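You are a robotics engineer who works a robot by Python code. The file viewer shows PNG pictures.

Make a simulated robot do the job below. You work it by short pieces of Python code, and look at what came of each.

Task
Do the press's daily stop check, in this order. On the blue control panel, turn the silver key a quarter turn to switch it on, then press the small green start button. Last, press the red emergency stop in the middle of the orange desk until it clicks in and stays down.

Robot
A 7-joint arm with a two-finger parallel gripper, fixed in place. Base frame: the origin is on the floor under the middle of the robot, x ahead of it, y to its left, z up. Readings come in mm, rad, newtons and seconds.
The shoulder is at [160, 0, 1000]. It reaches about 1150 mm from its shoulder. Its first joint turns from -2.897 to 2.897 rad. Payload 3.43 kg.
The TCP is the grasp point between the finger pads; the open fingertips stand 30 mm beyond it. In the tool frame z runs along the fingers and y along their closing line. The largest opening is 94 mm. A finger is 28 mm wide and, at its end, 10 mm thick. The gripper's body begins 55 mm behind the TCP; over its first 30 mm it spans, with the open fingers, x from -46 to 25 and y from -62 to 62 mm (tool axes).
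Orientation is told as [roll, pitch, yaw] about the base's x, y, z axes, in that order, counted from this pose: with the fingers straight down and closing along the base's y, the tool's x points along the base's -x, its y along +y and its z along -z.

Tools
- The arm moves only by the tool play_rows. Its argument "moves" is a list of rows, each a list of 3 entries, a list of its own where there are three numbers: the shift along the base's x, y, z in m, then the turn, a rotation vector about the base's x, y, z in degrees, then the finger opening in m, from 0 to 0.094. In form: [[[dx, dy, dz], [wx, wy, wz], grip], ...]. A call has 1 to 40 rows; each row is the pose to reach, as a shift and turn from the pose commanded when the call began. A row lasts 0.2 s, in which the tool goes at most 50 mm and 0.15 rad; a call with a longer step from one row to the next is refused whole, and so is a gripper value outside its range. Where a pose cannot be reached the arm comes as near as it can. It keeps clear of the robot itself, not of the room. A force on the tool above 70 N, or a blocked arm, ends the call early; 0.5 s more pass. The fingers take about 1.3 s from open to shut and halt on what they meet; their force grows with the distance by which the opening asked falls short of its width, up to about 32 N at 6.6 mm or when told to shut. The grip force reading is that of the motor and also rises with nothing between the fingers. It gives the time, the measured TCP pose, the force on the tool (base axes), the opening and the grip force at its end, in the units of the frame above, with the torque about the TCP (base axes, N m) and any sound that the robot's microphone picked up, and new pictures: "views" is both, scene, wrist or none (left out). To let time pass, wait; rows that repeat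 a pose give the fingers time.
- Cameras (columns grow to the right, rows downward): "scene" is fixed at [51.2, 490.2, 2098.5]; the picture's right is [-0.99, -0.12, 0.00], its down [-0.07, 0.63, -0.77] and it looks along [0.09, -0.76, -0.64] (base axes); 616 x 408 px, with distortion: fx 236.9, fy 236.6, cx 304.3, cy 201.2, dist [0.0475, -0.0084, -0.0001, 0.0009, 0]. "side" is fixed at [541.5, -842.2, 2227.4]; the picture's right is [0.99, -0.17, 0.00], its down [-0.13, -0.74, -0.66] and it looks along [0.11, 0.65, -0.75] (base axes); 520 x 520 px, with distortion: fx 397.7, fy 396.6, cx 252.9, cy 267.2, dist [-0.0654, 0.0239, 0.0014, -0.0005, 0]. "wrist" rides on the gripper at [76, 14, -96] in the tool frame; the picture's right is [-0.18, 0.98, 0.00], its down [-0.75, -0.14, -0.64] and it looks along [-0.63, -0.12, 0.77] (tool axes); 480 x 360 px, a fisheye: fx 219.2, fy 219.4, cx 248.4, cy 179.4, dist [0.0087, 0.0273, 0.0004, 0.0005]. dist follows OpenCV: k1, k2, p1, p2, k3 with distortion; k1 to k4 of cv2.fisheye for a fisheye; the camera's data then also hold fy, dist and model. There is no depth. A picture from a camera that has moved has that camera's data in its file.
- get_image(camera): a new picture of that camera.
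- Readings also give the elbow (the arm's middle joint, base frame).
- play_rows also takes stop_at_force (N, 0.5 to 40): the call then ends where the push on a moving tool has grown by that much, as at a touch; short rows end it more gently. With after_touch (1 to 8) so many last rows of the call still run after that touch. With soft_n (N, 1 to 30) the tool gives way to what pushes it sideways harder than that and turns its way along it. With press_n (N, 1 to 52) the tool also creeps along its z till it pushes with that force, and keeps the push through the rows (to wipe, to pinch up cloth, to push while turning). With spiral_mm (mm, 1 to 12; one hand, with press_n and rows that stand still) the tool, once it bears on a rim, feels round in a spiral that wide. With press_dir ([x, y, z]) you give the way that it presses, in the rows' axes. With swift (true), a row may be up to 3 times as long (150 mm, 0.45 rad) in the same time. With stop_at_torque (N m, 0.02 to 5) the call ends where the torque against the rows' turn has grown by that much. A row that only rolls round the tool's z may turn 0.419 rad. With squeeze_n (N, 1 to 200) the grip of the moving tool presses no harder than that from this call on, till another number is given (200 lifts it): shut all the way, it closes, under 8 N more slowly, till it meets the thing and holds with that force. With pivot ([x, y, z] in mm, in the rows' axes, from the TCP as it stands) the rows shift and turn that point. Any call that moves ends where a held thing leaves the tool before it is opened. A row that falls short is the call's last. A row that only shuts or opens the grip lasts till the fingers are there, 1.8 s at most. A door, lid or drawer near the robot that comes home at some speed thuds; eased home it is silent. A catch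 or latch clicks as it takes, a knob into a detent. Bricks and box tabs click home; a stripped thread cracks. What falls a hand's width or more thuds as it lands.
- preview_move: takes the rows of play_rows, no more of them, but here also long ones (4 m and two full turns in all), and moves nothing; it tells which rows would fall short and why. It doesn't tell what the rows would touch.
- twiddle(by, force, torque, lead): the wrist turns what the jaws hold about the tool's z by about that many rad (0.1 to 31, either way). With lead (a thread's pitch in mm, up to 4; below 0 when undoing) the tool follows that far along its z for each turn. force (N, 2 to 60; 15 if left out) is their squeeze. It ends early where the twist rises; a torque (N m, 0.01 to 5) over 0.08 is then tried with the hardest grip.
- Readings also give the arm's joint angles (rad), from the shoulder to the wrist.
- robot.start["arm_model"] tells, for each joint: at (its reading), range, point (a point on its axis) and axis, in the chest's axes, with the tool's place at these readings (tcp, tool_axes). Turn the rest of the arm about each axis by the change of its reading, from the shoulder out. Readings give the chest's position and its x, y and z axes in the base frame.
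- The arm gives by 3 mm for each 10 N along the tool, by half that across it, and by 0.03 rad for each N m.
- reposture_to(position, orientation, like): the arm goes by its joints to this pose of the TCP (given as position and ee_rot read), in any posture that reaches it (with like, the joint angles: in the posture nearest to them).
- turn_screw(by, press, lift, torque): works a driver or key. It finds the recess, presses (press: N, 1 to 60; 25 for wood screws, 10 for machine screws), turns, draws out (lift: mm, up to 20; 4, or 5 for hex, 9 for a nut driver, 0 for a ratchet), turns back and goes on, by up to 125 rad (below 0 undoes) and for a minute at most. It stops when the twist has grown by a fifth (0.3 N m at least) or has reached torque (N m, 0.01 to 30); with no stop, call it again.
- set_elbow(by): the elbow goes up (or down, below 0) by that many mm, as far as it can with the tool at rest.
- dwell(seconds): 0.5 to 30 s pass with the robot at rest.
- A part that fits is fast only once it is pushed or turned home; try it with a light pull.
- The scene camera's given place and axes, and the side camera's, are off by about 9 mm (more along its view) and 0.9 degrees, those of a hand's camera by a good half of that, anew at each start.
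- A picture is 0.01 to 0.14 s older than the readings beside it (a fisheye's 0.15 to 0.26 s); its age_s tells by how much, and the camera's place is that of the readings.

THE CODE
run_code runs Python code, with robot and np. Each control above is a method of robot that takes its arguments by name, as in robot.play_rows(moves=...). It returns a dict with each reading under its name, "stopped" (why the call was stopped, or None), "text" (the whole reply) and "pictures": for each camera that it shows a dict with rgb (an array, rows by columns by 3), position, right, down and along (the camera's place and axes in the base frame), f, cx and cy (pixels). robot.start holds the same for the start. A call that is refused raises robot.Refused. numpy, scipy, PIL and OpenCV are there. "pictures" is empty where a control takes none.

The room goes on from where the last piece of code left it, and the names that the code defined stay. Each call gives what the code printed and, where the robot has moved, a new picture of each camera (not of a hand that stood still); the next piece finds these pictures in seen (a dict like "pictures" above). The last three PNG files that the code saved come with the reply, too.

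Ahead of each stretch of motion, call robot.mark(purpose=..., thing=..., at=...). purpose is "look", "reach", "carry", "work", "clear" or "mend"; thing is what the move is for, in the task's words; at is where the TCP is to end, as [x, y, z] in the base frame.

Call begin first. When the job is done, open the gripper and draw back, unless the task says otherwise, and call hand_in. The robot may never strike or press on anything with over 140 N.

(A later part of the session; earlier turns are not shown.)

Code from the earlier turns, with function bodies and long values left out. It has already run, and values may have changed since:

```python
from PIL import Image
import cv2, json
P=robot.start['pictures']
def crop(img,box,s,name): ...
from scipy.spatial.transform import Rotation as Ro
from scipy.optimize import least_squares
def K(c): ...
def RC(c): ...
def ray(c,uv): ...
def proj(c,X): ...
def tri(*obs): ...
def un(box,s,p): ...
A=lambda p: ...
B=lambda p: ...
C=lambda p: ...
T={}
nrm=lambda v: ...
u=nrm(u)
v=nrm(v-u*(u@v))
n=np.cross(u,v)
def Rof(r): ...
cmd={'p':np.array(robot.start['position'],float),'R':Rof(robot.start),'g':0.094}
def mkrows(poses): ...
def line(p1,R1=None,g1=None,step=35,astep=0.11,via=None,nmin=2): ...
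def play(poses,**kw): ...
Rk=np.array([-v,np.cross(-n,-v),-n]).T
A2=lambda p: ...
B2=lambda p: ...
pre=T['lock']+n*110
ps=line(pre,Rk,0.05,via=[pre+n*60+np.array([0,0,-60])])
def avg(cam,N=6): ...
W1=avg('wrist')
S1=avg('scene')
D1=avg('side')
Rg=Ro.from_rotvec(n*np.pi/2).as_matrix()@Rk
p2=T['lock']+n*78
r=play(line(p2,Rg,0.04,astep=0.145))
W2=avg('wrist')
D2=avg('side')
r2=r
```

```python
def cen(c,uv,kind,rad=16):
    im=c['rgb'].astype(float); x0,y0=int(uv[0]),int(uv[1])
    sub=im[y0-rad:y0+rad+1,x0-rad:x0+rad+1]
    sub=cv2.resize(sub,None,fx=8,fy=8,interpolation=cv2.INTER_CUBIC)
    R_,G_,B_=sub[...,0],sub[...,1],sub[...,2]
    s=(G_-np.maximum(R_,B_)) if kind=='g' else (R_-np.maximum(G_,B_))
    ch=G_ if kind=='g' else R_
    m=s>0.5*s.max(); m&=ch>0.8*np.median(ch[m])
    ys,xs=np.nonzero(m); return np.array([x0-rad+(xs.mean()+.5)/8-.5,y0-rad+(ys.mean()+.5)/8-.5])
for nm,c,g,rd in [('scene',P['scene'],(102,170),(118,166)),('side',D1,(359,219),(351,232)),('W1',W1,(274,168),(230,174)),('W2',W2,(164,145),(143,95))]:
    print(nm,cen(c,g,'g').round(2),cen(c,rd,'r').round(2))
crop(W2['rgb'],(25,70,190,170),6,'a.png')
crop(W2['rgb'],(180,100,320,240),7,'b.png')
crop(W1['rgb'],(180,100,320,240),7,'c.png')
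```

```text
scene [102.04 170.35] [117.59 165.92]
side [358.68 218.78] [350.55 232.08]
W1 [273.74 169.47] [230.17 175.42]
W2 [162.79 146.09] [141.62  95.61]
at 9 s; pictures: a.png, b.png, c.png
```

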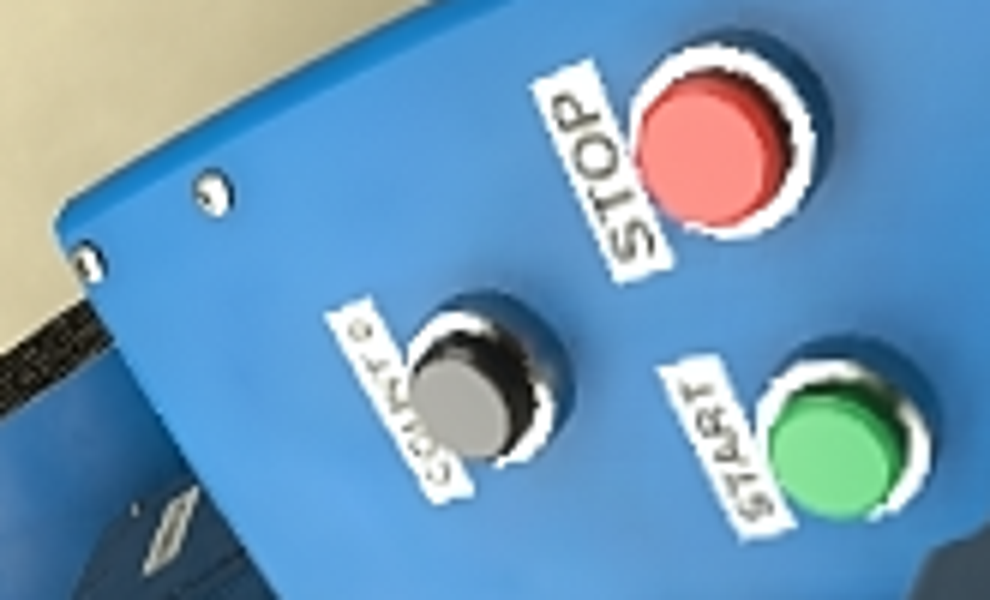

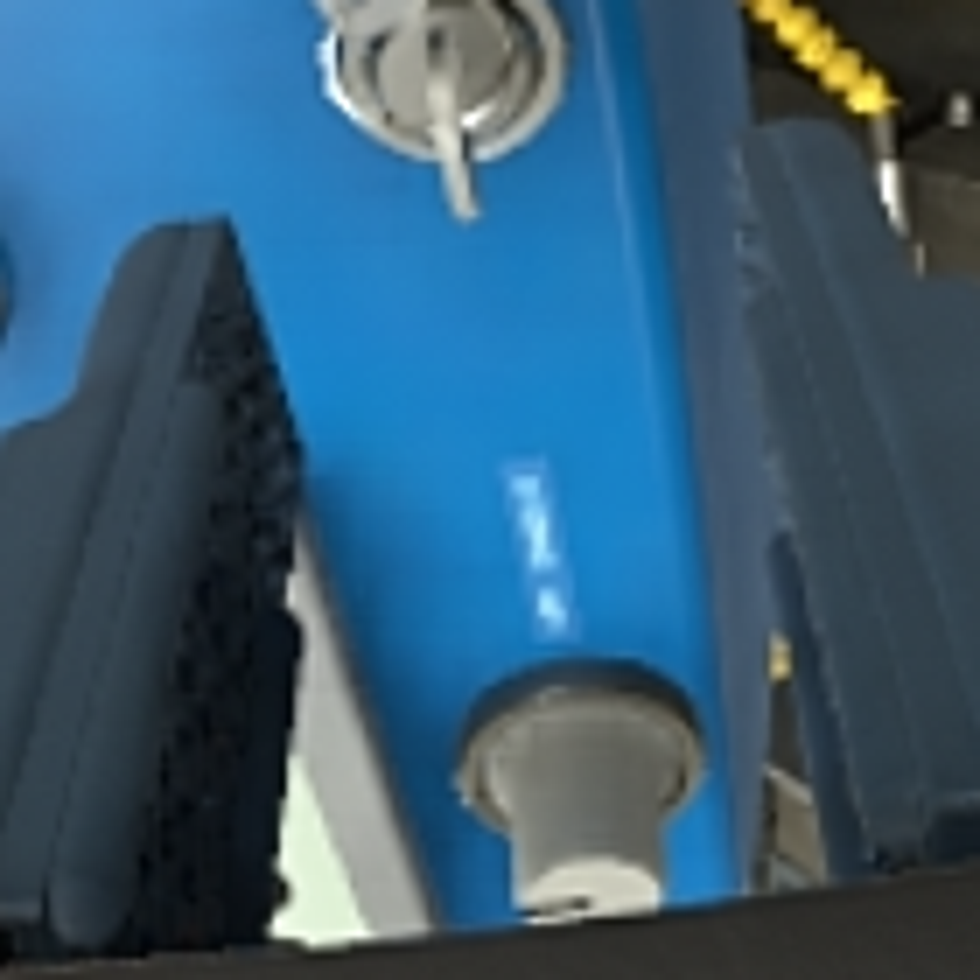

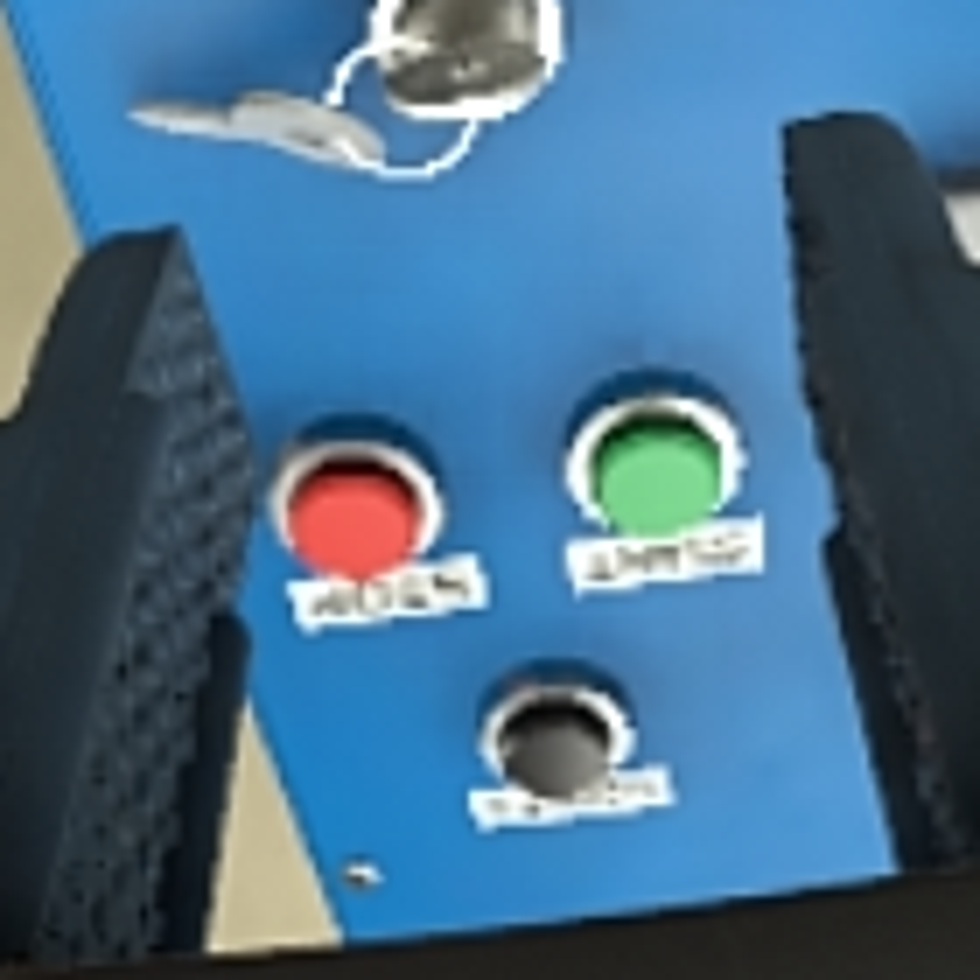

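```python
cams={'scene':P['scene'],'side':D1,'W0':P['wrist'],'W1':W1,'W2':W2}
tool={'W0':(np.array(robot.start['position']),Rof(robot.start)),'W1':(np.array([792.7,-126.0,1611.5]),Rof({'ee_rot':[-0.007,-0.893,-0.698]})),'W2':(np.array(r2['position']),Rof(r2))}
for k in tool: print(k,(tool[k][1].T@(cams[k]['position']-tool[k][0])).round(2))
w1a=lambda p:un((190,80),12,p); w1b=lambda p:un((170,25),4,p); w1c=lambda p:un((180,100),7,p)
w2a=lambda p:un((205,70),11,p); w2b=lambda p:un((100,20),3,p); w2c=lambda p:un((25,70),6,p); w2d=w1c; d2=lambda p:un((270,175),10,p)
obs={
'green':[('scene',(102.04,170.35),.4),('side',(358.68,218.78),.5),('W1',(273.74,169.47),.4),('W2',(162.79,146.09),.4)],
'red':[('scene',(117.59,165.92),.4),('side',(350.55,232.08),.5),('W1',(230.17,175.42),.4),('W2',(141.4,95.7),.4)],
'black':[('scene',A((710,273)),.5),('side',B((422,397)),.7),('W1',w1c((556,762)),.6),('W2',w2c((459,408)),.5)],
's1':[('scene',A((733,117)),.5),('side',B((574,409)),.5),('W2',w2c((86,262)),.6)],
's2':[('scene',A((775,184)),.5),('side',B((478,456)),.5),('W2',w2c((211,192)),.5),('W1',w1c((360,876)),.5)],
's3':[('scene',A((172,328)),.5),('W1',w1b((860,709)),.6)],
'knob':[('scene',A((538,595)),.6),('side',B((254,312)),1),('W1',w1b((839,309)),.6),('W2',w2d((594,893)),1.5)],
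'sparehole':[('side',d2((575,621)),.5),('W1',w1a((375,445)),2),('W2',w2a((300,228)),.7)],
'sparetip':[('scene',A2((735,268)),1),('side',d2((578,750)),1),('W1',w1a((100,435)),1),('W2',w2b((385,90)),1)],
'bezel':[('W1',w1a((680,290)),.7),('W2',w2a((420,425)),.7),('scene',A2((428,390)),1)],
'st1':[('W1',w1c((761,518)),.6),('W2',w2c((797,524)),.6)],
'st2':[('W1',w1c((762,566)),.6),('W2',w2c((742,541)),.6)],
'st3':[('W1',w1c((576,593)),.6),('W2',w2c((658,368)),.6)],
'st4':[('W1',w1c((568,545)),.6),('W2',w2c((717,353)),.6)],
'sp1':[('W1',w1c((478,556)),.6),('W2',w2c((676,266)),.6)],
'sp2':[('W1',w1c((489,604)),.6),('W2',w2c((620,285)),.6)],
'sp3':[('W1',w1c((305,631)),.6),('W2',w2c((529,84)),.6)],
'sp4':[('W1',w1c((289,585)),.6),('W2',w2c((588,57)),.6)],
'blkR':[('scene',un((195,210),10,(692,195)),.7),('side',C((225,736)),.7)],
'blkL':[('W0',un((0,10),8,(420,525)),1.5),('side',C((576,233)),.7)],
'dFL':[('scene',un((195,210),10,(176,592)),.7),('side',C((581,52)),.8),('W0',un((0,10),8,(728,447)),.8)],
'dBL':[('scene',un((195,210),10,(84,452)),.8),('side',C((764,172)),.8),('W0',un((0,10),8,(650,795)),1)],
'dFR':[('scene',un((195,210),10,(818,236)),.7),('side',C((60,772)),.8)],
}
# finger features: (cam, toolpose, sign x, sign y, half gap, outer?, uv, sigma)
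fo=[('W1','W1',1,-1,50.9,0,w1c((178,226)),.7),('W1','W1',1,1,50.9,0,w1c((783,126)),.7),
('W2','W2',1,-1,41.8,0,w2d((229,216)),.7),('W2','W2',1,1,41.8,0,w2d((730,132)),1),
('W0','W0',1,-1,93.7,0,(174,139),1.5),('W0','W0',1,1,93.7,0,(327,114),1.5),
('side','W2',1,1,41.8,0,d2((418,541)),1),('side','W2',-1,1,41.8,0,d2((470,483)),1),
('side','W2',1,-1,41.8,1,d2((567,457)),1.2),('side','W2',-1,-1,41.8,1,d2((614,388)),1.2)]
def corr(c,x):
    c=dict(c); R=RC(c); c['position']=np.array(c['position'])+R.T@x[:3]; R=Ro.from_rotvec(x[3:]).as_matrix()@R
    c['right'],c['down'],c['along']=R; return c
def BA():
    names=list(obs); wn=[k for k in cams if k[0]=='W']
    X0=np.array([tri(*[(cams[c],uv) for c,uv,s in obs[k]])[0] for k in names])
    o=21+6*len(wn)
    def cc(x):
        d={'scene':corr(cams['scene'],x[0:6]),'side':corr(cams['side'],x[6:12])}
        for i,k in enumerate(wn): d[k]=corr(corr(cams[k],x[12:18]),x[21+6*i:27+6*i])
        return d
    def f(x):
        d=cc(x); X=x[o:].reshape(-1,3); res=[]
        for k,Xi in zip(names,X):
            for c,uv,s in obs[k]: res+=list((proj(d[c],Xi)[0]-uv)/s)
        for c,t,sx,sy,g,ou,uv,s in fo:
            Xi=tool[t][0]+tool[t][1]@np.array([sx*(14+x[18]),sy*(g/2+x[19]+8*ou),30+x[20]])
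            res+=list((proj(d[c],Xi)[0]-uv)/s)
        res+=list(x[:21]/np.array([5,5,8,.01,.01,.01]*2+[3,3,4,.006,.006,.006,1.5,.7,.7]))
        res+=list(x[21:o]/np.array([.4,.4,.4,.0015,.0015,.0015]*len(wn)))
        return np.array(res)
    s=least_squares(f,np.r_[np.zeros(o),X0.ravel()],x_scale='jac',loss='soft_l1',f_scale=2)
    cov=np.linalg.inv(s.jac.T@s.jac); sd=np.sqrt(np.diag(cov))[o:].reshape(-1,3)
    print('cost',s.cost,len(s.fun)-len(s.x),'max',np.abs(s.fun).max()); print(s.x[:21].round(3))
    return s.x[:21],cc(s.x),dict(zip(names,s.x[o:].reshape(-1,3))),dict(zip(names,sd))
np.set_printoptions(suppress=True,linewidth=150)
xc,CC,Q,SD=BA()
F=np.array([u,v,n])
for k in Q: print(k,Q[k].round(1),SD[k].round(1),(F@(Q[k]-T['lock'])).round(1))
```

```text
W0 [ 76.2   15.2  -96.98]
W1 [ 77.55  13.89 -95.95]
W2 [ 77.2   14.58 -96.65]
cost 15.676132625146243 77 max 2.7080754909089424
[ 0.727 -2.471 -8.121 -0.002 -0.003 -0.004  0.668  0.855  2.991  0.003 -0.001 -0.    -1.505  0.936 10.832  0.003  0.001  0.002 -0.056  0.897 -0.154]
green [ 903.1 -204.5 1608.8] [1.4 1.  0.9] [-12.3  83.7   6.3]
red [ 870.2 -242.4 1608.7] [1.2 1.2 0.9] [37.9 83.3  6.8]
black [ 914.5 -247.6 1656.3] [1.6 1.3 1.1] [ 13.2 143.6   7.6]
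s1 [ 925.8 -320.2 1712. ] [1.6 1.7 1.4] [ 61.2 221.9  -1.1]
s2 [ 907.2 -304.6 1680.5] [1.5 1.6 1.3] [ 61.3 182.1  -1.8]
s3 [1066.6 -122.8 1680.7] [3.2 1.8 1.5] [-180.4  184.6   -4.6]
knob [ 925.8  -82.6 1560.7] [2.3 1.1 1.3] [-119.9    7.6   24.5]
sparehole [ 835.8 -198.7 1557.5] [1.4 1.  1.1] [26.9  9.3 17.3]
sparetip [ 828.4 -228.2 1545. ] [1.6 1.5 1.3] [54.1  7.9 -1. ]
bezel [ 860.9 -190.5 1542.6] [1.8 1.3 1.4] [ 4.4  6.2 -2.8]
st1 [ 930.2 -205.3 1615.6] [2.7 1.5 1.1] [-29.2 102.1  -5.9]
st2 [ 933.  -208.4 1624.7] [2.7 1.5 1.1] [-28.7 111.8  -3.5]
st3 [ 912.6 -235.3 1624.6] [2.6 1.8 1.1] [  5.  113.   -4.9]
st4 [ 907.  -230.3 1615.6] [2.5 1.7 1. ] [  4.9 101.3  -4.7]
sp1 [ 896.7 -242.2 1615.8] [2.5 1.9 1. ] [ 20.7 101.3  -4.5]
sp2 [ 901.2 -246.1 1624.5] [2.6 1.9 1.1] [ 20.6 111.9  -3.7]
sp3 [ 879.2 -272.5 1625. ] [2.6 2.4 1. ] [ 55.  112.4  -3.7]
sp4 [ 874.5 -268.9 1616. ] [2.5 2.4 1. ] [ 55.3 101.7  -4.6]
blkR [ 451.9 -601.8  923.5] [3.9 5.4 8. ] [ 582.7 -505.4 -354.2]
blkL [ 664.2 -389.6  918.3] [3.2 4.3 5.8] [ 283.5 -494.3 -376.5]
dFL [ 688.8 -277.8  893.6] [2.5 3.7 5. ] [ 182.3 -547.1 -350.1]
dBL [ 779.6 -367.1  898.9] [3.1 4.  5.2] [ 191.7 -463.6 -445.9]
dFR [ 368.5 -599.   894.6] [4.2 5.7 8.4] [ 634.5 -568.9 -321.2]
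at 9 s; pictures: none, as the robot has not moved
```

```python
pl=np.array([Q[k] for k in ['s1','s2','s3']]); print('screw dir',nrm(Q['s2']-Q['s3']),nrm(Q['red']-Q['green']),nrm(Q['s1']-Q['s2']))
def hit(c,uv,p0,nn):
    o,d=ray(c,uv); return o+d*((p0-o)@nn)/(d@nn)
for nm,p in {'bowL':(535,385),'bowR':(825,345),'bowtop':(680,440),'hole':(682,355),'bowbot':(670,315)}.items():
    print(nm,(F@(hit(CC['W1'],w1a(p),Q['bezel'],v)-Q['bezel'])).round(1))
def overlay(c,box,s,curves,name):
    im=np.array(Image.fromarray(c['rgb']).crop(box).resize(((box[2]-box[0])*s,(box[3]-box[1])*s),Image.BICUBIC))
    for X,col in curves:
        q=(proj(c,X)+.5-np.array(box[:2]))*s-.5
        cv2.polylines(im,[q.round().astype(np.int32)],False,col,1,cv2.LINE_AA)
    Image.fromarray(im).save(name)
th=np.linspace(0,2*np.pi,60)[:,None]
circ=lambda c,a,b,r:c+r*(np.cos(th)*a+np.sin(th)*b)
L=Q['bezel']
cv=[(circ(L,u,v,14),(255,0,0)),(circ(L+n*22+v*1.1,u,n,10.5),(0,255,0)),(circ(L+n*22-v*1.1,u,n,10.5),(0,255,0)),(np.array([L,L+n*50]),(255,255,0))]
overlay(CC['W1'],(205,80,280,140),13,cv,'a.png');overlay(CC['W2'],(210,75,280,145),13,cv,'b.png');overlay(CC['side'],(312,218,352,258),22,cv,'c.png')
```

```text
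screw dir [-0.65939179 -0.75179878 -0.00102635] [-0.65639781 -0.75441471 -0.00059873] [ 0.46626252 -0.39360867  0.7922572 ]
bowL [11.6  0.  14.1]
bowR [-11.   -0.   15.9]
bowtop [ 0.  -0.  29.8]
hole [ 0.1  0.  13.1]
bowbot [1.2 0.  3.8]
at 9 s; pictures: a.png, b.png, c.png
```

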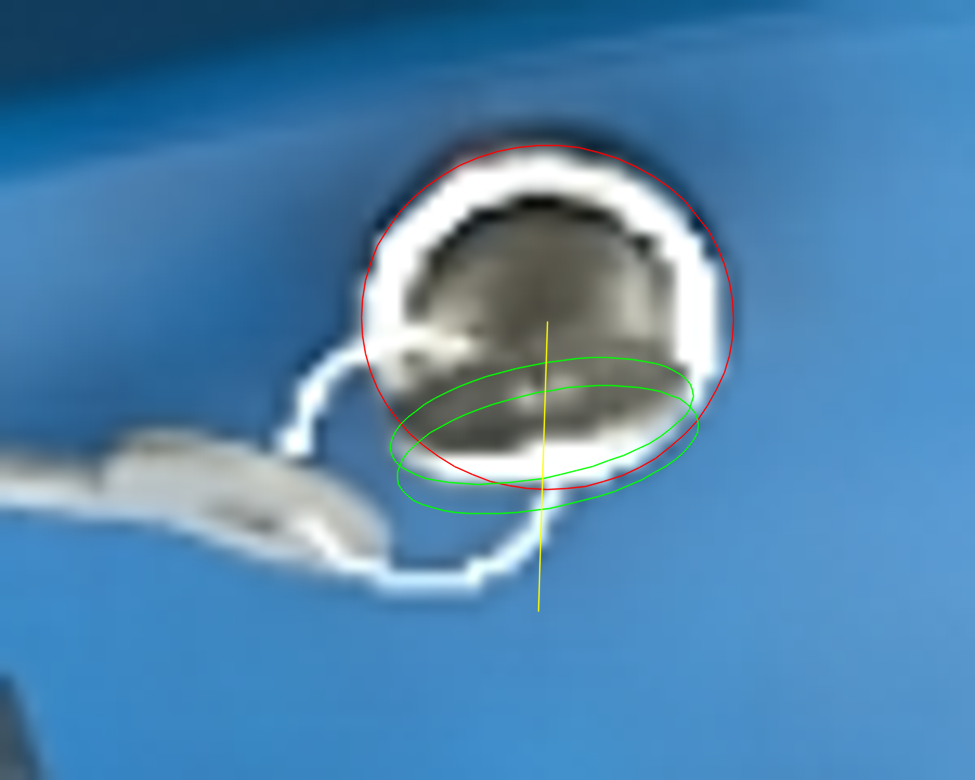

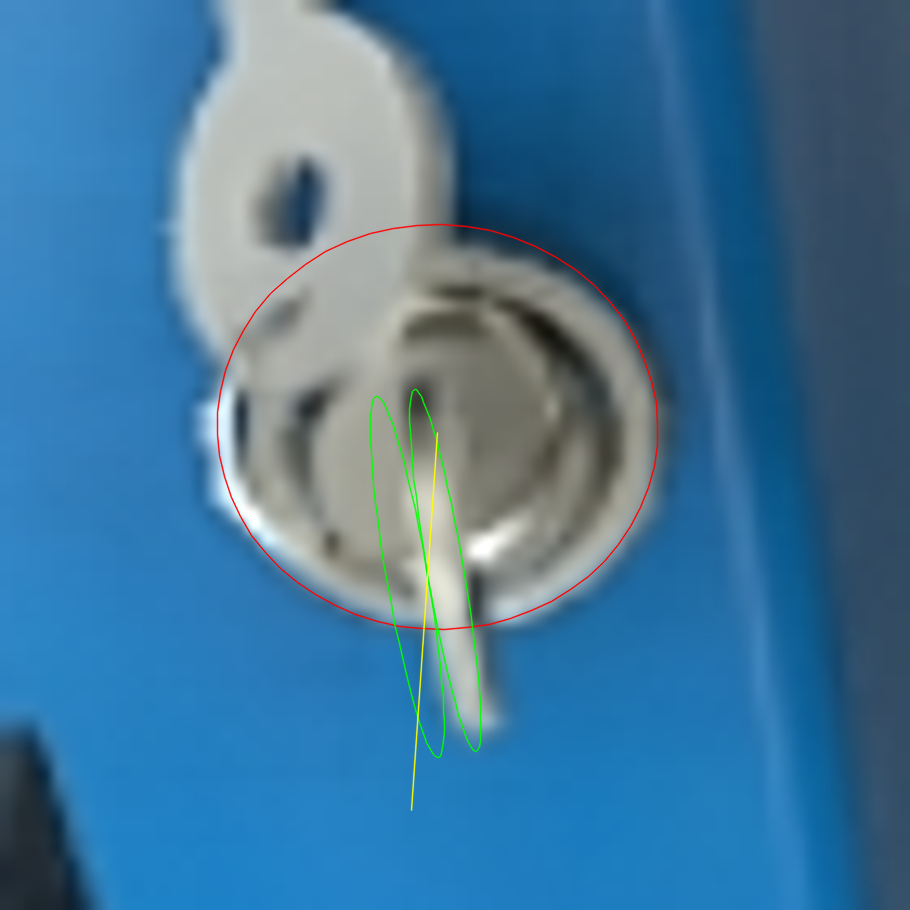

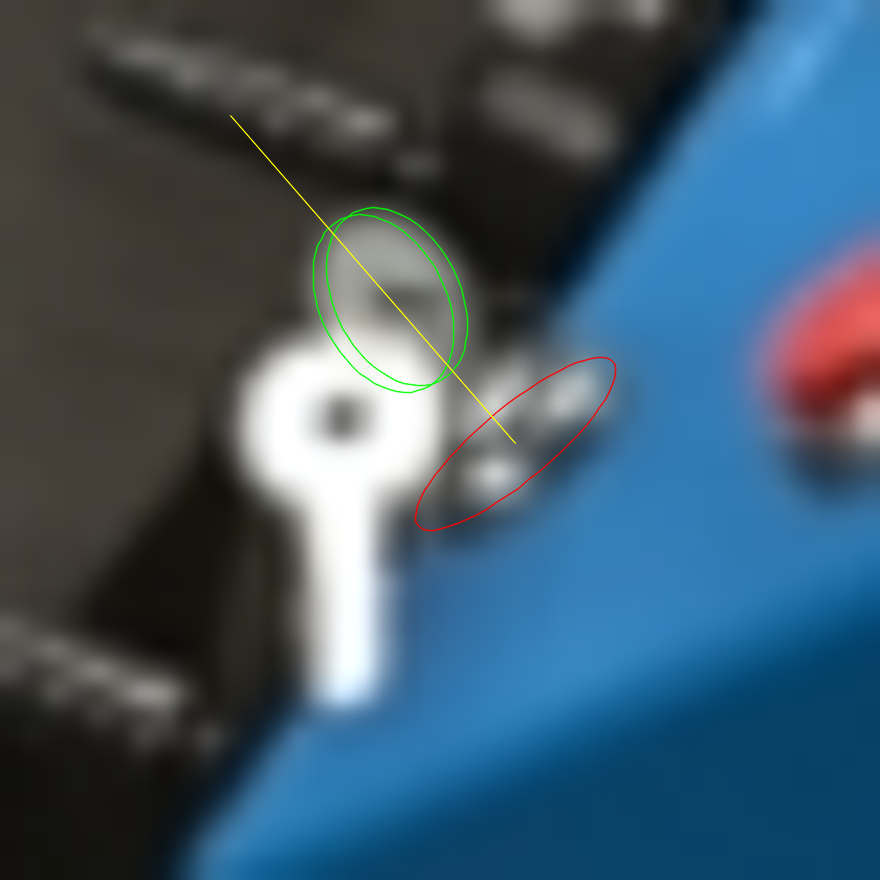

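```python
u=nrm([-0.656,-0.755,0]); hz=np.cross([0,0,1],u); tl=np.radians(51.7)
v=hz*np.cos(tl)+np.array([0,0,1])*np.sin(tl); n=np.cross(u,v); F=np.array([u,v,n]); print(F)
Rk=np.array([-v,-u,-n]).T; Rg=np.array([u,-v,-n]).T
L=Q['bezel']-0.6*v
off=np.array(r2['position'])-cmd['p']; print(off)
pg=L+n*43-u*2.5
robot.mark(purpose='reach',thing='silver key',at=pg.round().tolist())
r3=play(line(pg-off,Rg,0.03,step=5,via=[pg-off+n*25]),stop_at_force=8)
print(F@(np.array(r3['position'])-L))
W3=avg('wrist'); D3=avg('side')
c3=corr(W3,xc[12:18])
cv=[(circ(L,u,v,14),(255,0,0)),(circ(L+n*21,u,n,11),(0,255,0))]
overlay(c3,(195,85,315,205),8,cv,'a.png'); crop(D3['rgb'],(290,195,360,265),14,'b.png')
```

```text
[[-0.65588162 -0.75486376  0.        ]
 [ 0.46784873 -0.40650168  0.78477637]
 [-0.59239924  0.5147204   0.61977903]]
[-0.51289797  0.7979304   1.26770442]
time_s: 11.2
position: [836.2, -166.0, 1568.5]
ee_rot: [-0.901, -0.004, 0.858]
contact_force: [-1.1, 0.7, -0.4]
ft_torque: [0.03, -0.01, 0.0]
grip_width: 30.0
gripper_force: 0.0
joint angles: [0.056, 0.279, -0.091, 0.841, -0.442, 1.243, -1.021]
elbow: [338.8, -14.3, 1466.7]
joints allow a turn about the tool's z of: [4.189, -2.094]
chest position: [160.5, 0.1, 997.9]
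chest axes: [[1.0, 0.0, -0.0006], [0.0, 1.0, 0.0], [0.0006, 0.0, 1.0]]
[-2.31444285 -0.55564281 43.33125479]
at 11 s; pictures: scene, wrist, side, a.png, b.png
```

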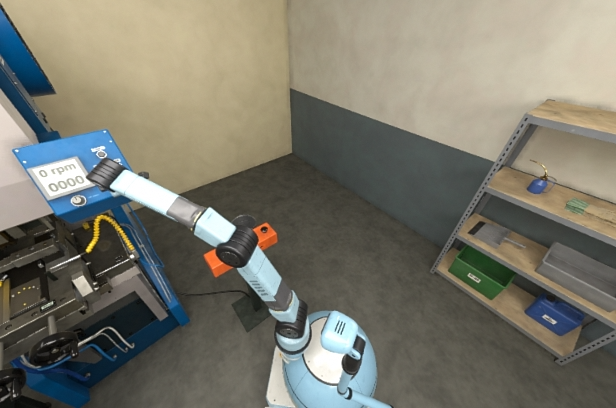

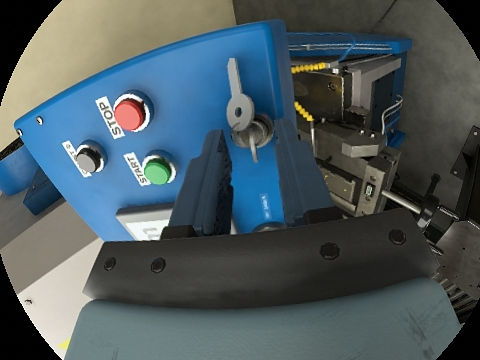

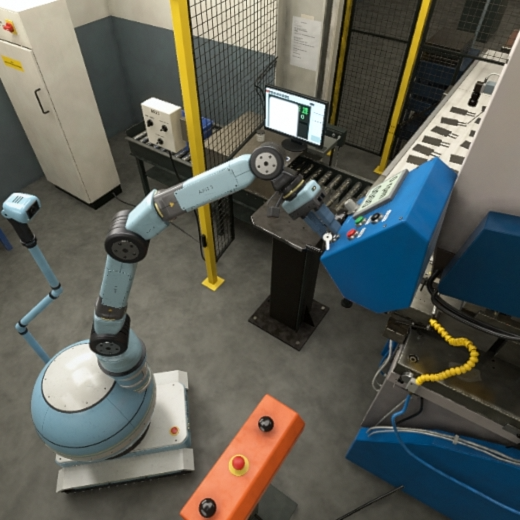

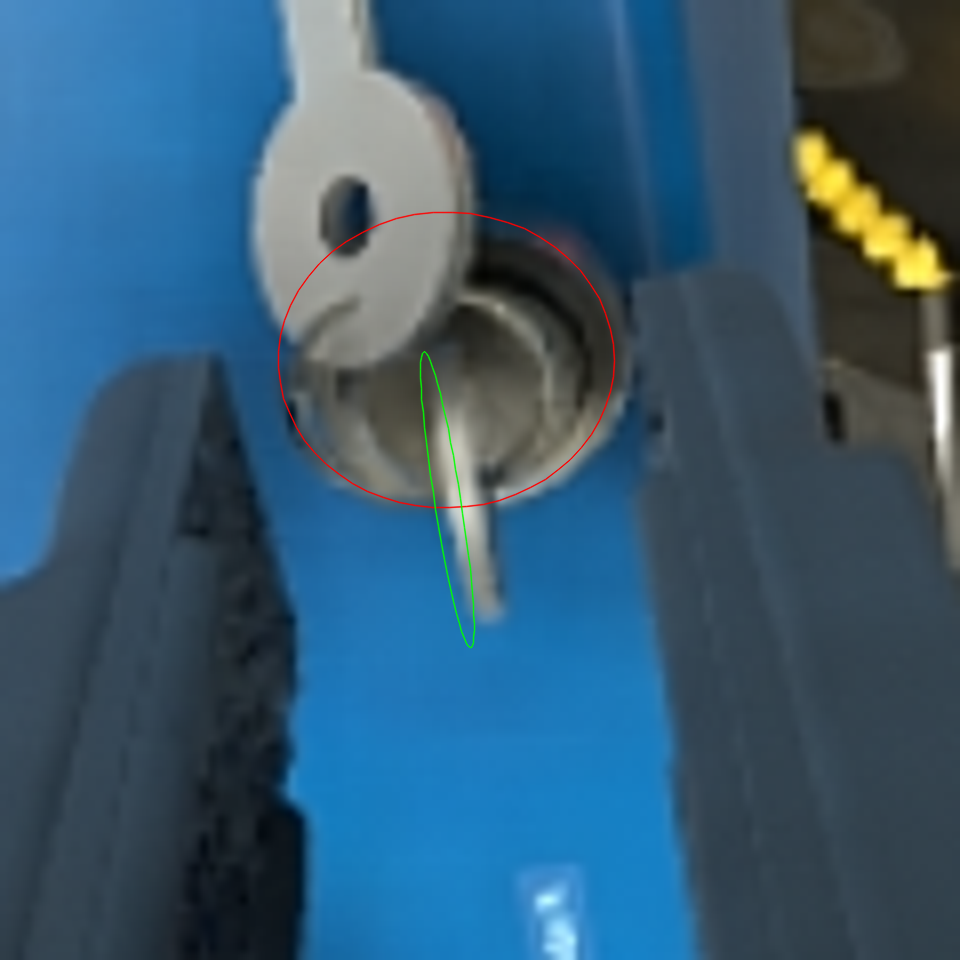

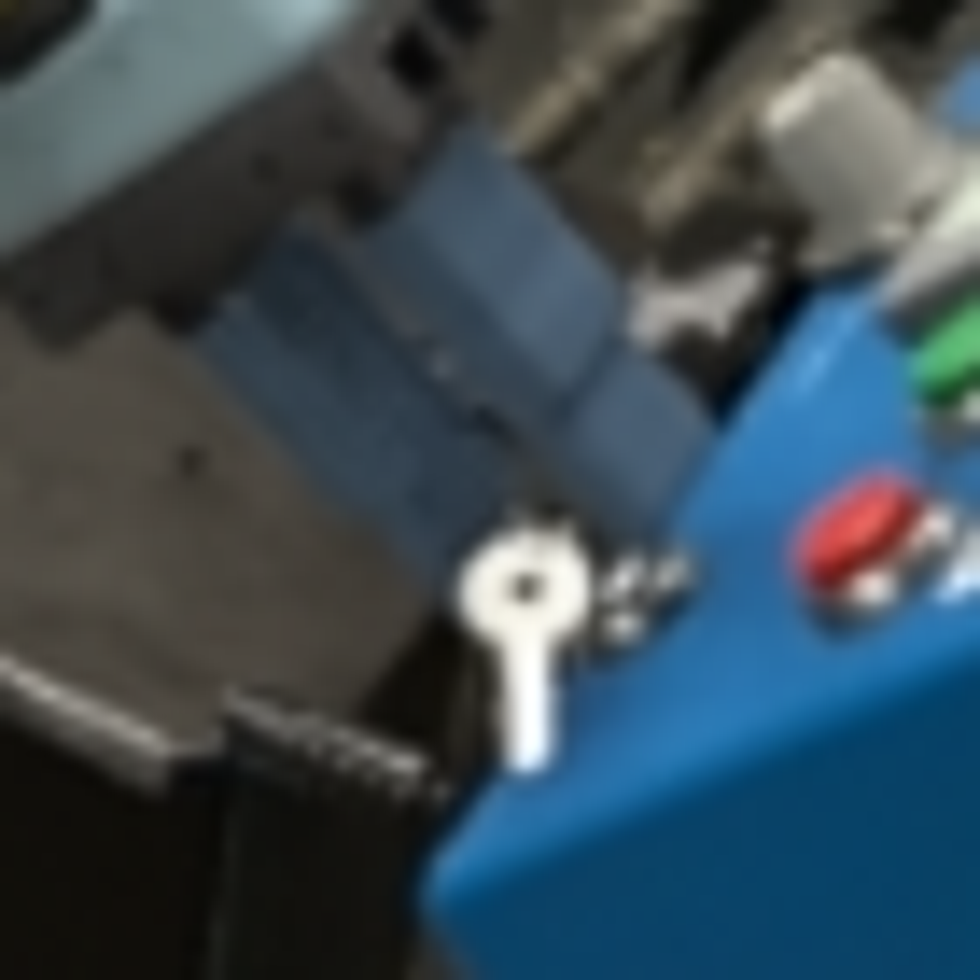

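```python
robot.mark(purpose='reach',thing='silver key',at=pg.round().tolist())
r4=play([(cmd['p'],cmd['R'],0.0)])
print(F@(np.array(r4['position'])-L),F@np.array(r4['contact_force']),F@np.array(r4['ft_torque']))
W4=avg('wrist',3)
crop(W4['rgb'],(195,65,315,185),8,'a.png')
```

```text
time_s: 11.9
position: [836.5, -166.4, 1568.4]
ee_rot: [-0.902, -0.001, 0.851]
contact_force: [0.5, -2.4, 0.4]
mean force: [0.59, -0.92, 0.7]
ft_torque: [0.05, 0.01, 0.03]
grip_width: 22.0
gripper_force: 32.1
joint angles: [0.052, 0.283, -0.094, 0.84, -0.449, 1.248, -1.014]
elbow: [338.9, -13.4, 1467.5]
joints allow a turn about the tool's z of: [4.189, -2.094]
chest position: [160.5, 0.0, 997.9]
chest axes: [[1.0, 0.0, -0.0006], [0.0, 1.0, 0.0001], [0.0006, -0.0001, 1.0]]
[-2.20926184 -0.33116515 42.88566896] [ 1.48373221  1.52343894 -1.28361697] [-0.04034272  0.04287071 -0.00587939]
at 12 s; pictures: scene, wrist, side, a.png
```

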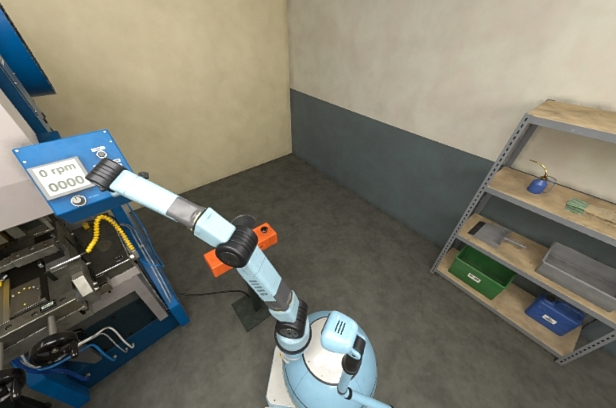

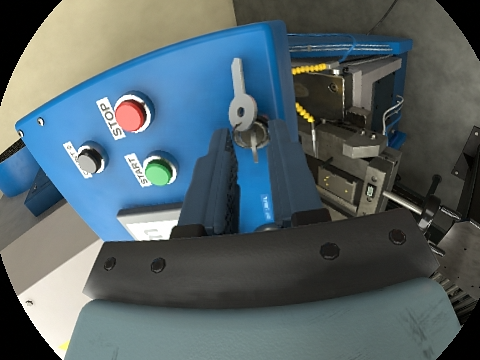

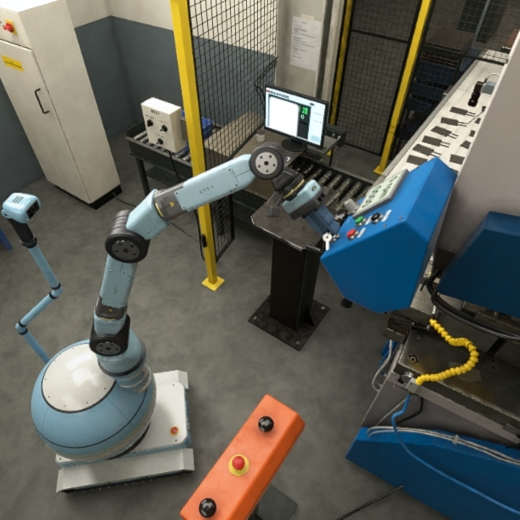

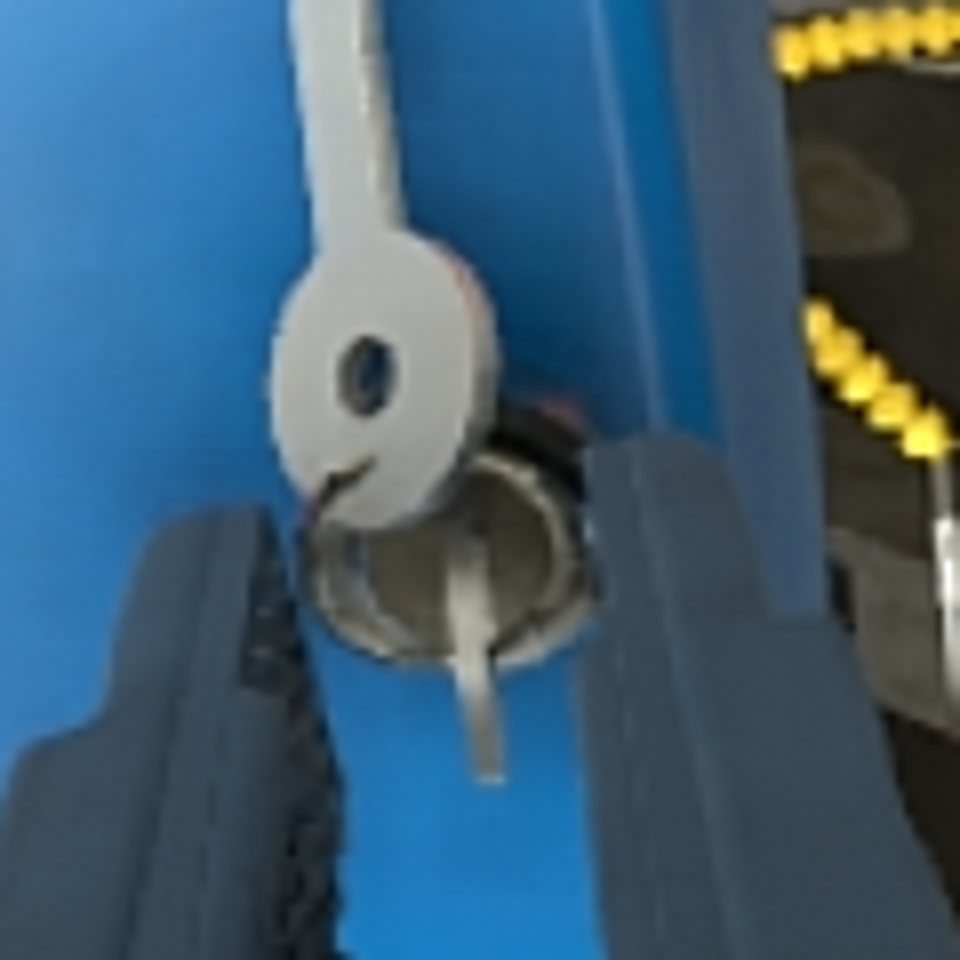

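```python
def turn(deg,stepdeg=4):
    N=int(np.ceil(abs(deg)/stepdeg)); ax=L-off; out=[]
    for i in range(1,N+1):
        M=Ro.from_rotvec(-n*np.radians(deg*i/N)).as_matrix()
        out.append((ax+M@(cmd['p']-ax),M@cmd['R'],cmd['g']))
    return out
def rep(r):
    print('pos',(F@(np.array(r['position'])-L)).round(1),'F',(F@np.array(r['contact_force'])).round(1),'T',(F@np.array(r['ft_torque'])).round(2),'rot',np.degrees(Ro.from_matrix(Rg.T@Rof(r)).as_rotvec()).round(1))
robot.mark(purpose='work',thing='silver key',at=(L+n*43+v*2.5).round().tolist())
r5=play(turn(90,3.5),stop_at_torque=0.35); rep(r5)
W5=avg('wrist',3)
crop(W5['rgb'],(175,45,335,205),6,'a.png')
```

```text
time_s: 17.6
position: [834.9, -169.6, 1568.7]
ee_rot: [-0.009, -0.895, -0.715]
contact_force: [-8.1, -2.6, -5.3]
ft_torque: [-0.07, 0.23, -0.2]
grip_width: 22.0
gripper_force: 31.7
joint angles: [-0.052, 0.29, -0.278, 0.831, -0.36, 1.244, 0.511]
elbow: [343.1, -1.5, 1467.6]
joints allow a turn about the tool's z of: [2.618, -3.491]
chest position: [160.4, -0.1, 998.0]
chest axes: [[1.0, 0.0, -0.0004], [0.0, 1.0, 0.0002], [0.0004, -0.0002, 1.0]]
heard: click
pos [ 1.3  0.5 42.4] F [ 7.3 -6.9  0.2] T [-0.13 -0.28  0.04] rot [ 0.1  0.7 90. ]
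at 18 s; pictures: scene, wrist, side, a.png
```

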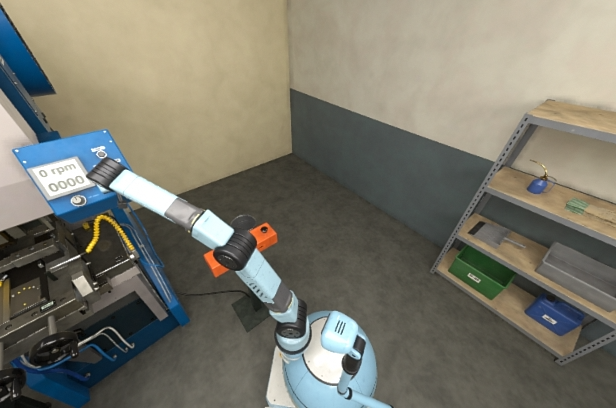

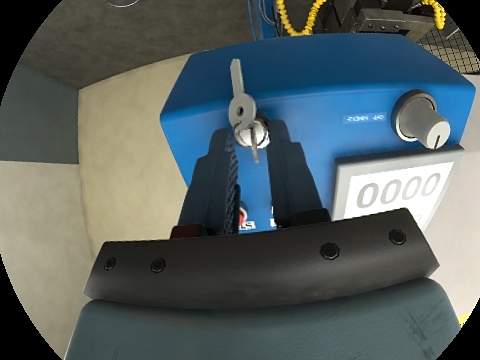

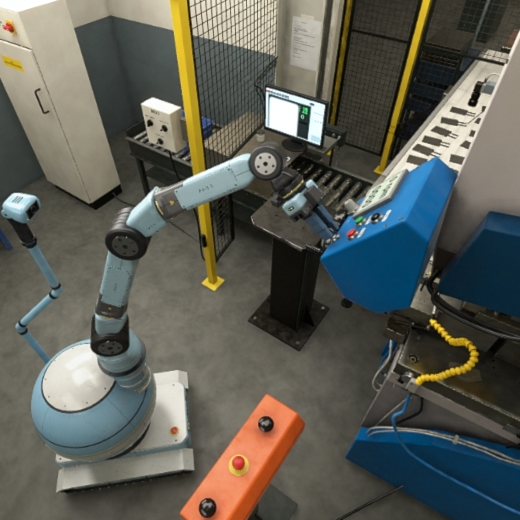

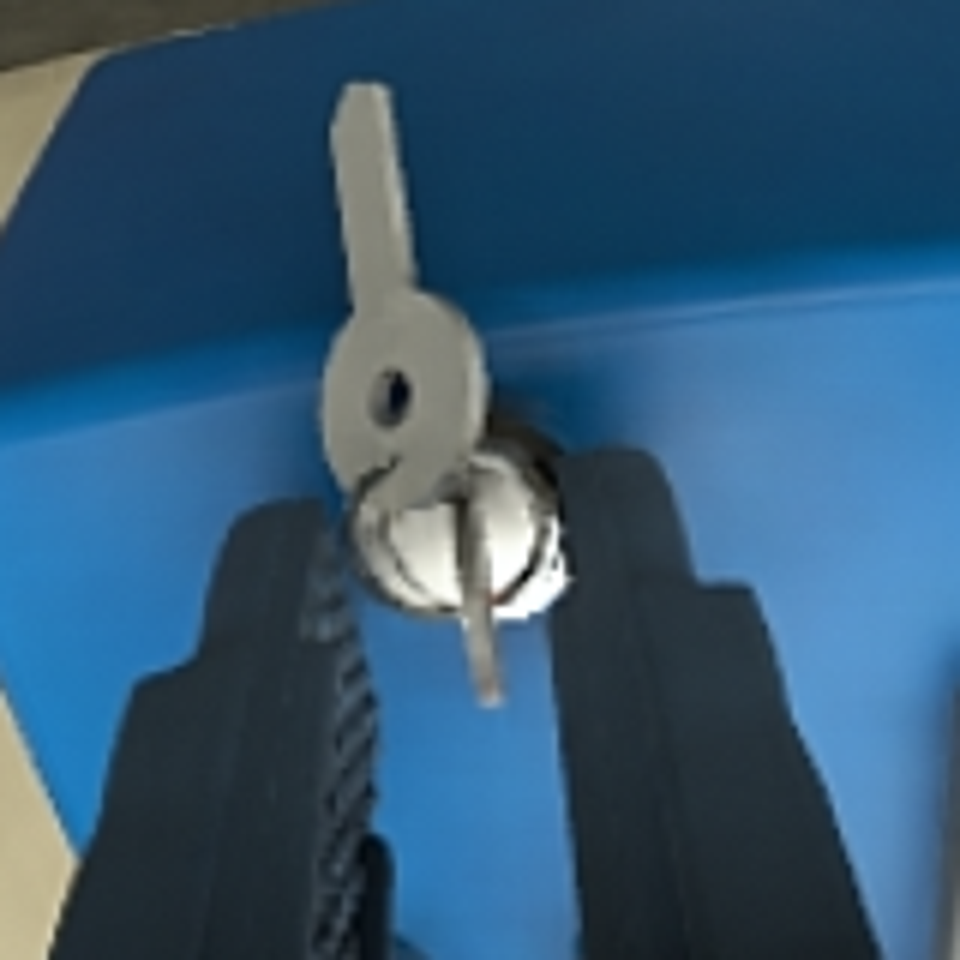

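```python
pb=cmd['p']+n*32
robot.mark(purpose='clear',thing='silver key',at=(pb+off).round().tolist())
first=[(cmd['p'],cmd['R'],0.036)]; cmd['g']=0.036
r6=play(first+line(pb,step=14)); rep(r6)
W6=avg('wrist',4)
G=Q['green']-v*1.0
pp=G+n*52
robot.mark(purpose='reach',thing='green start button',at=pp.round().tolist())
r7=play(line(pp-off,Rk,0.0,step=16,via=[pp-off+n*20])); rep(r7)
W7=avg('wrist',4); D7=avg('side',4)
c6=corr(W6,xc[12:18]); c7=corr(W7,xc[12:18])
cv=[(circ(G,u,v,10),(255,0,0)),(circ(L+n*21,v,n,11),(0,255,0))]
overlay(c6,(185,40,325,210),6,cv,'a.png'); overlay(c7,(185,0,325,170),6,cv,'b.png'); crop(D7['rgb'],(305,180,385,265),12,'c.png')
```

```text
time_s: 19.4
position: [817.4, -151.4, 1592.5]
ee_rot: [0.0, -0.904, -0.713]
contact_force: [-1.2, -0.1, -0.1]
ft_torque: [-0.01, -0.01, 0.01]
grip_width: 35.8
gripper_force: 0.0
joint angles: [-0.08, 0.267, -0.272, 0.806, -0.375, 1.288, 0.515]
elbow: [330.2, -2.0, 1468.9]
joints allow a turn about the tool's z of: [2.618, -3.491]
chest position: [160.4, 0.1, 997.9]
chest axes: [[1.0, 0.0, -0.0005], [0.0, 1.0, 0.0], [0.0005, 0.0, 1.0]]
pos [-1.   3.5 76.9] F [ 0.9 -0.6  0.6] T [0.01 0.01 0.01] rot [-0.  -0.2 89.9]
time_s: 20.7
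position: [846.4, -163.1, 1626.4]
ee_rot: [0.0, -0.899, -0.714]
contact_force: [0.1, -0.2, 0.6]
ft_torque: [0.0, 0.01, -0.04]
grip_width: 20.2
gripper_force: 0.0
joint angles: [0.08, 0.586, -0.236, 0.12, -0.248, 1.621, 0.368]
elbow: [468.2, -33.7, 1396.3]
out of reach, approached as far as the arm can: row 4 (row 4: the arm is stretched; short by 6.0 mm and 0.0 rad)
joints allow a turn about the tool's z of: [2.618, -3.316]
chest position: [160.4, 0.1, 997.9]
chest axes: [[1.0, 0.0, -0.0006], [0.0, 1.0, 0.0], [0.0006, 0.0, 1.0]]
pos [-11.2  48.5  74.7] F [0.1 0.6 0.2] T [-0.01 -0.04 -0.02] rot [-0.2  0.1 90. ]
at 21 s; pictures: scene, wrist, side, a.png, b.png, c.png
```

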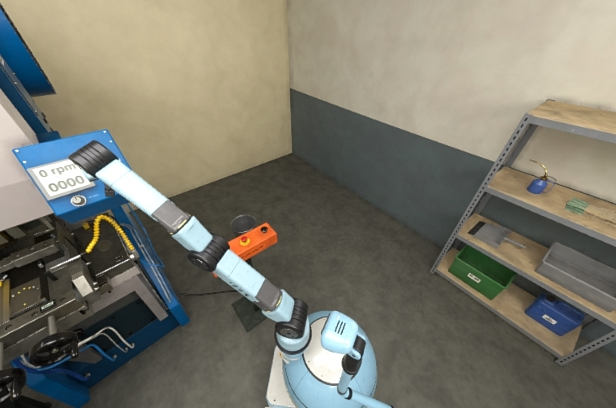

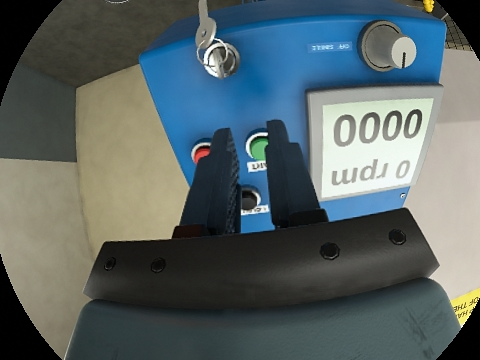

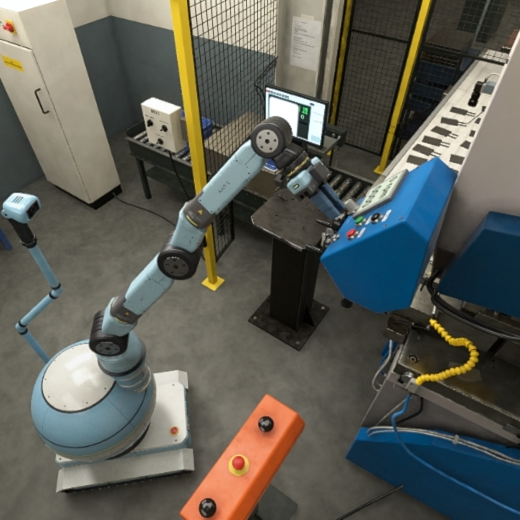

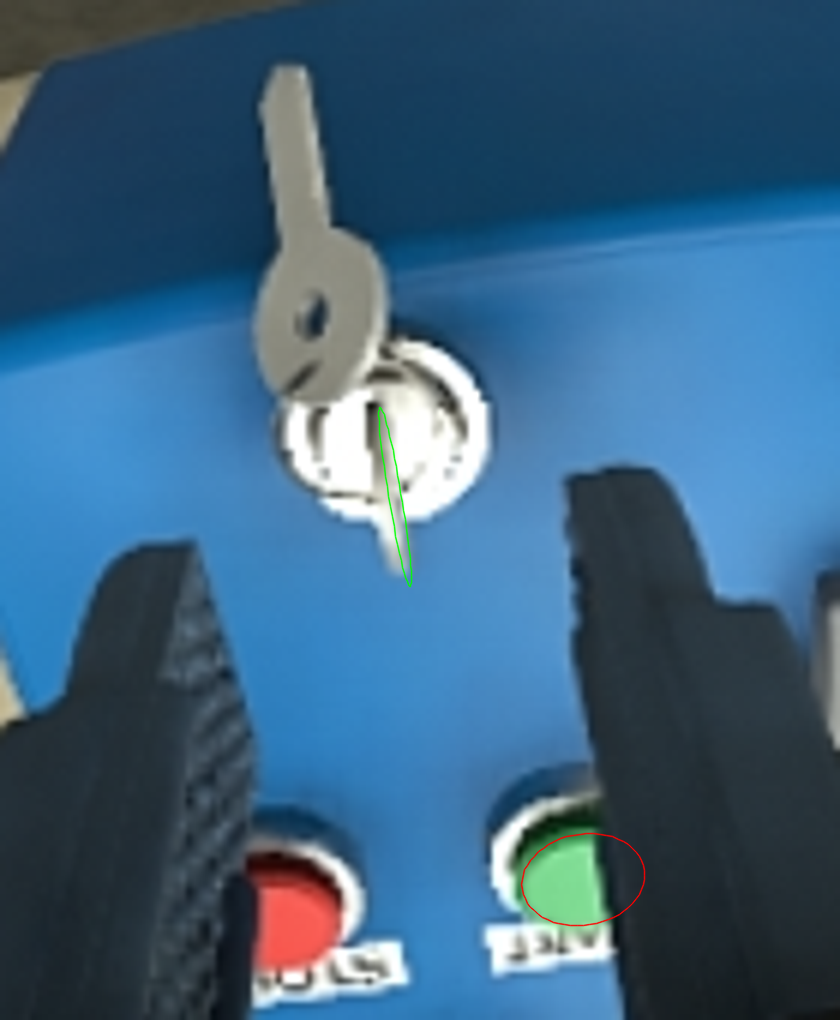

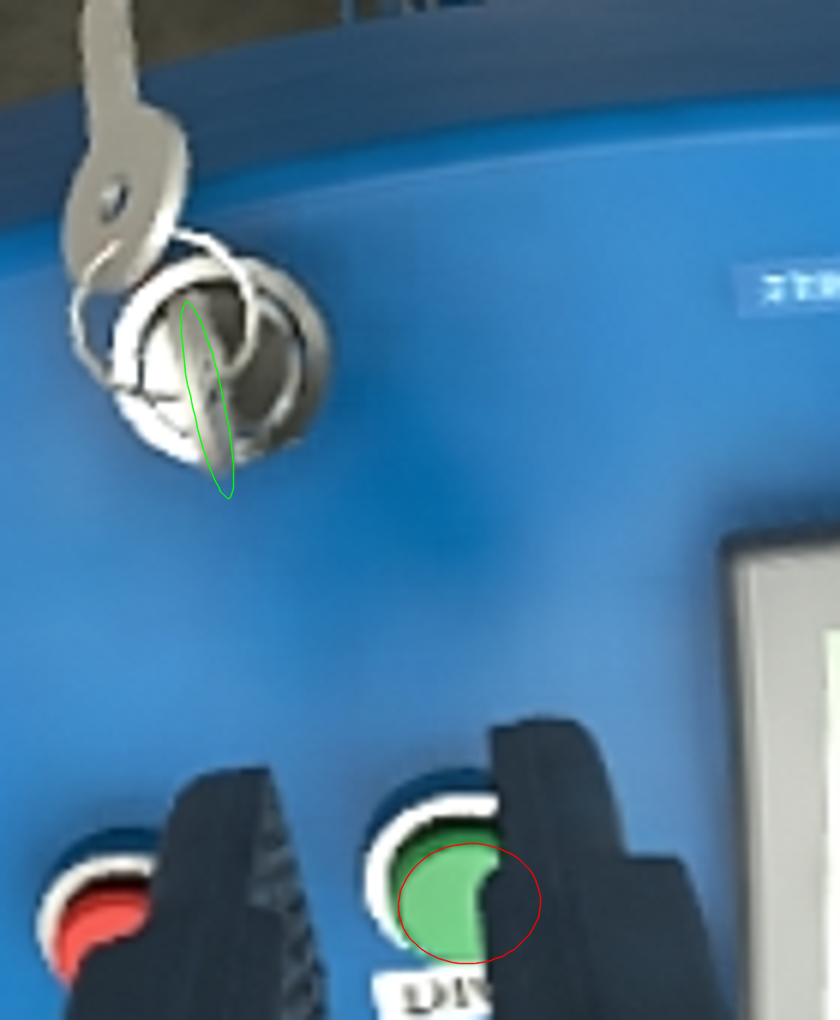

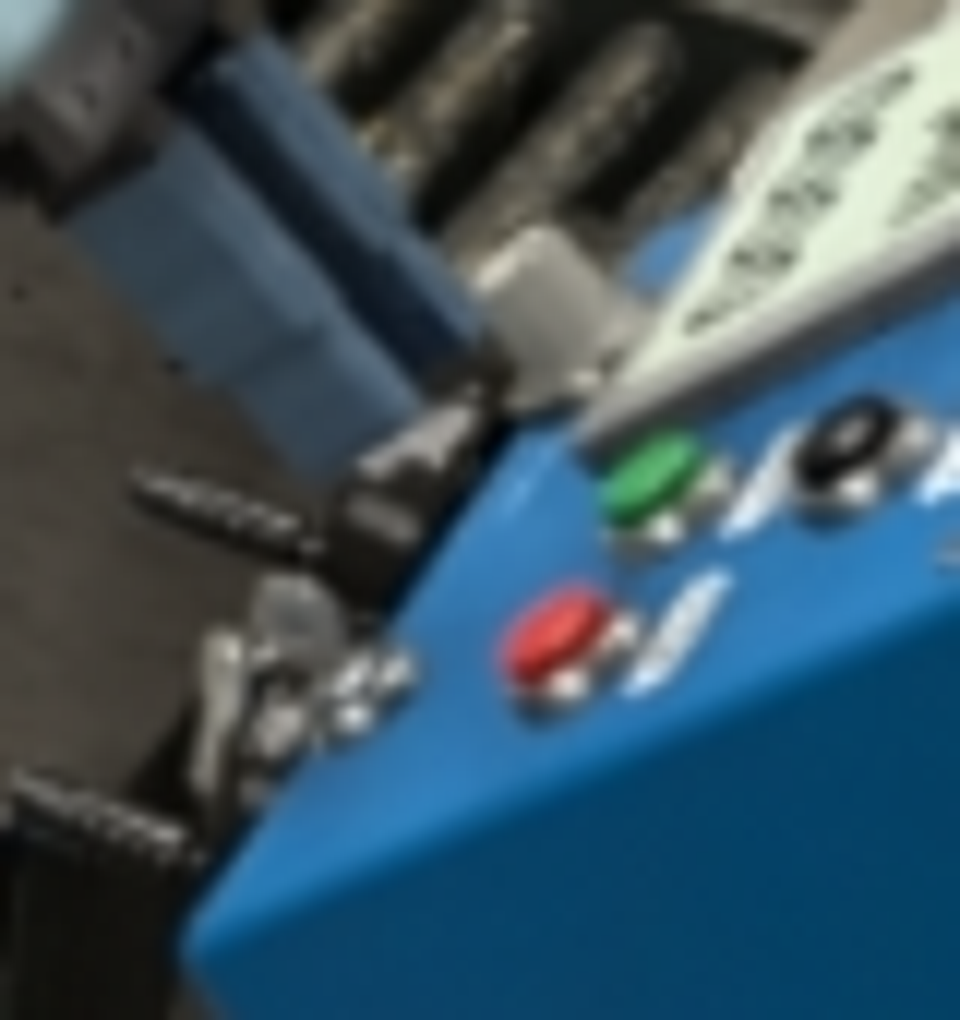

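```python
print(r7['stopped'])
cmd['p']=np.array(r7['position'])-off; cmd['R']=Rk; cmd['g']=0.02
al=np.radians(15)
zb=-n*np.cos(al)+v*np.sin(al); Rb=np.array([np.cross(-u,zb),-u,zb]).T
G=Q['green']-v*1.3+u*0.5
tcpG=G-2*v-Rb@np.array([13.5,0,30])
pp=tcpG+n*14
ps=line(pp-off,Rb,0.0,step=12,astep=0.06)
print(len(ps),F@(pp-L))
sh=np.array([160,0,999.5])
print([round(np.linalg.norm(p-R[:,2]*205-sh)) for p,R,g in [(cmd['p'],Rk,0)]+ps])
print(robot.preview_move(moves=mkrows(ps+[(tcpG-off-n*10,Rb,0)]))['text'])
```

```text
None
6 [-16.62090798  80.00502425  55.28294454]
[943, 941, 937, 933, 928, 925, 923]
every row is in reach
at 21 s; pictures: scene, wrist, side
```

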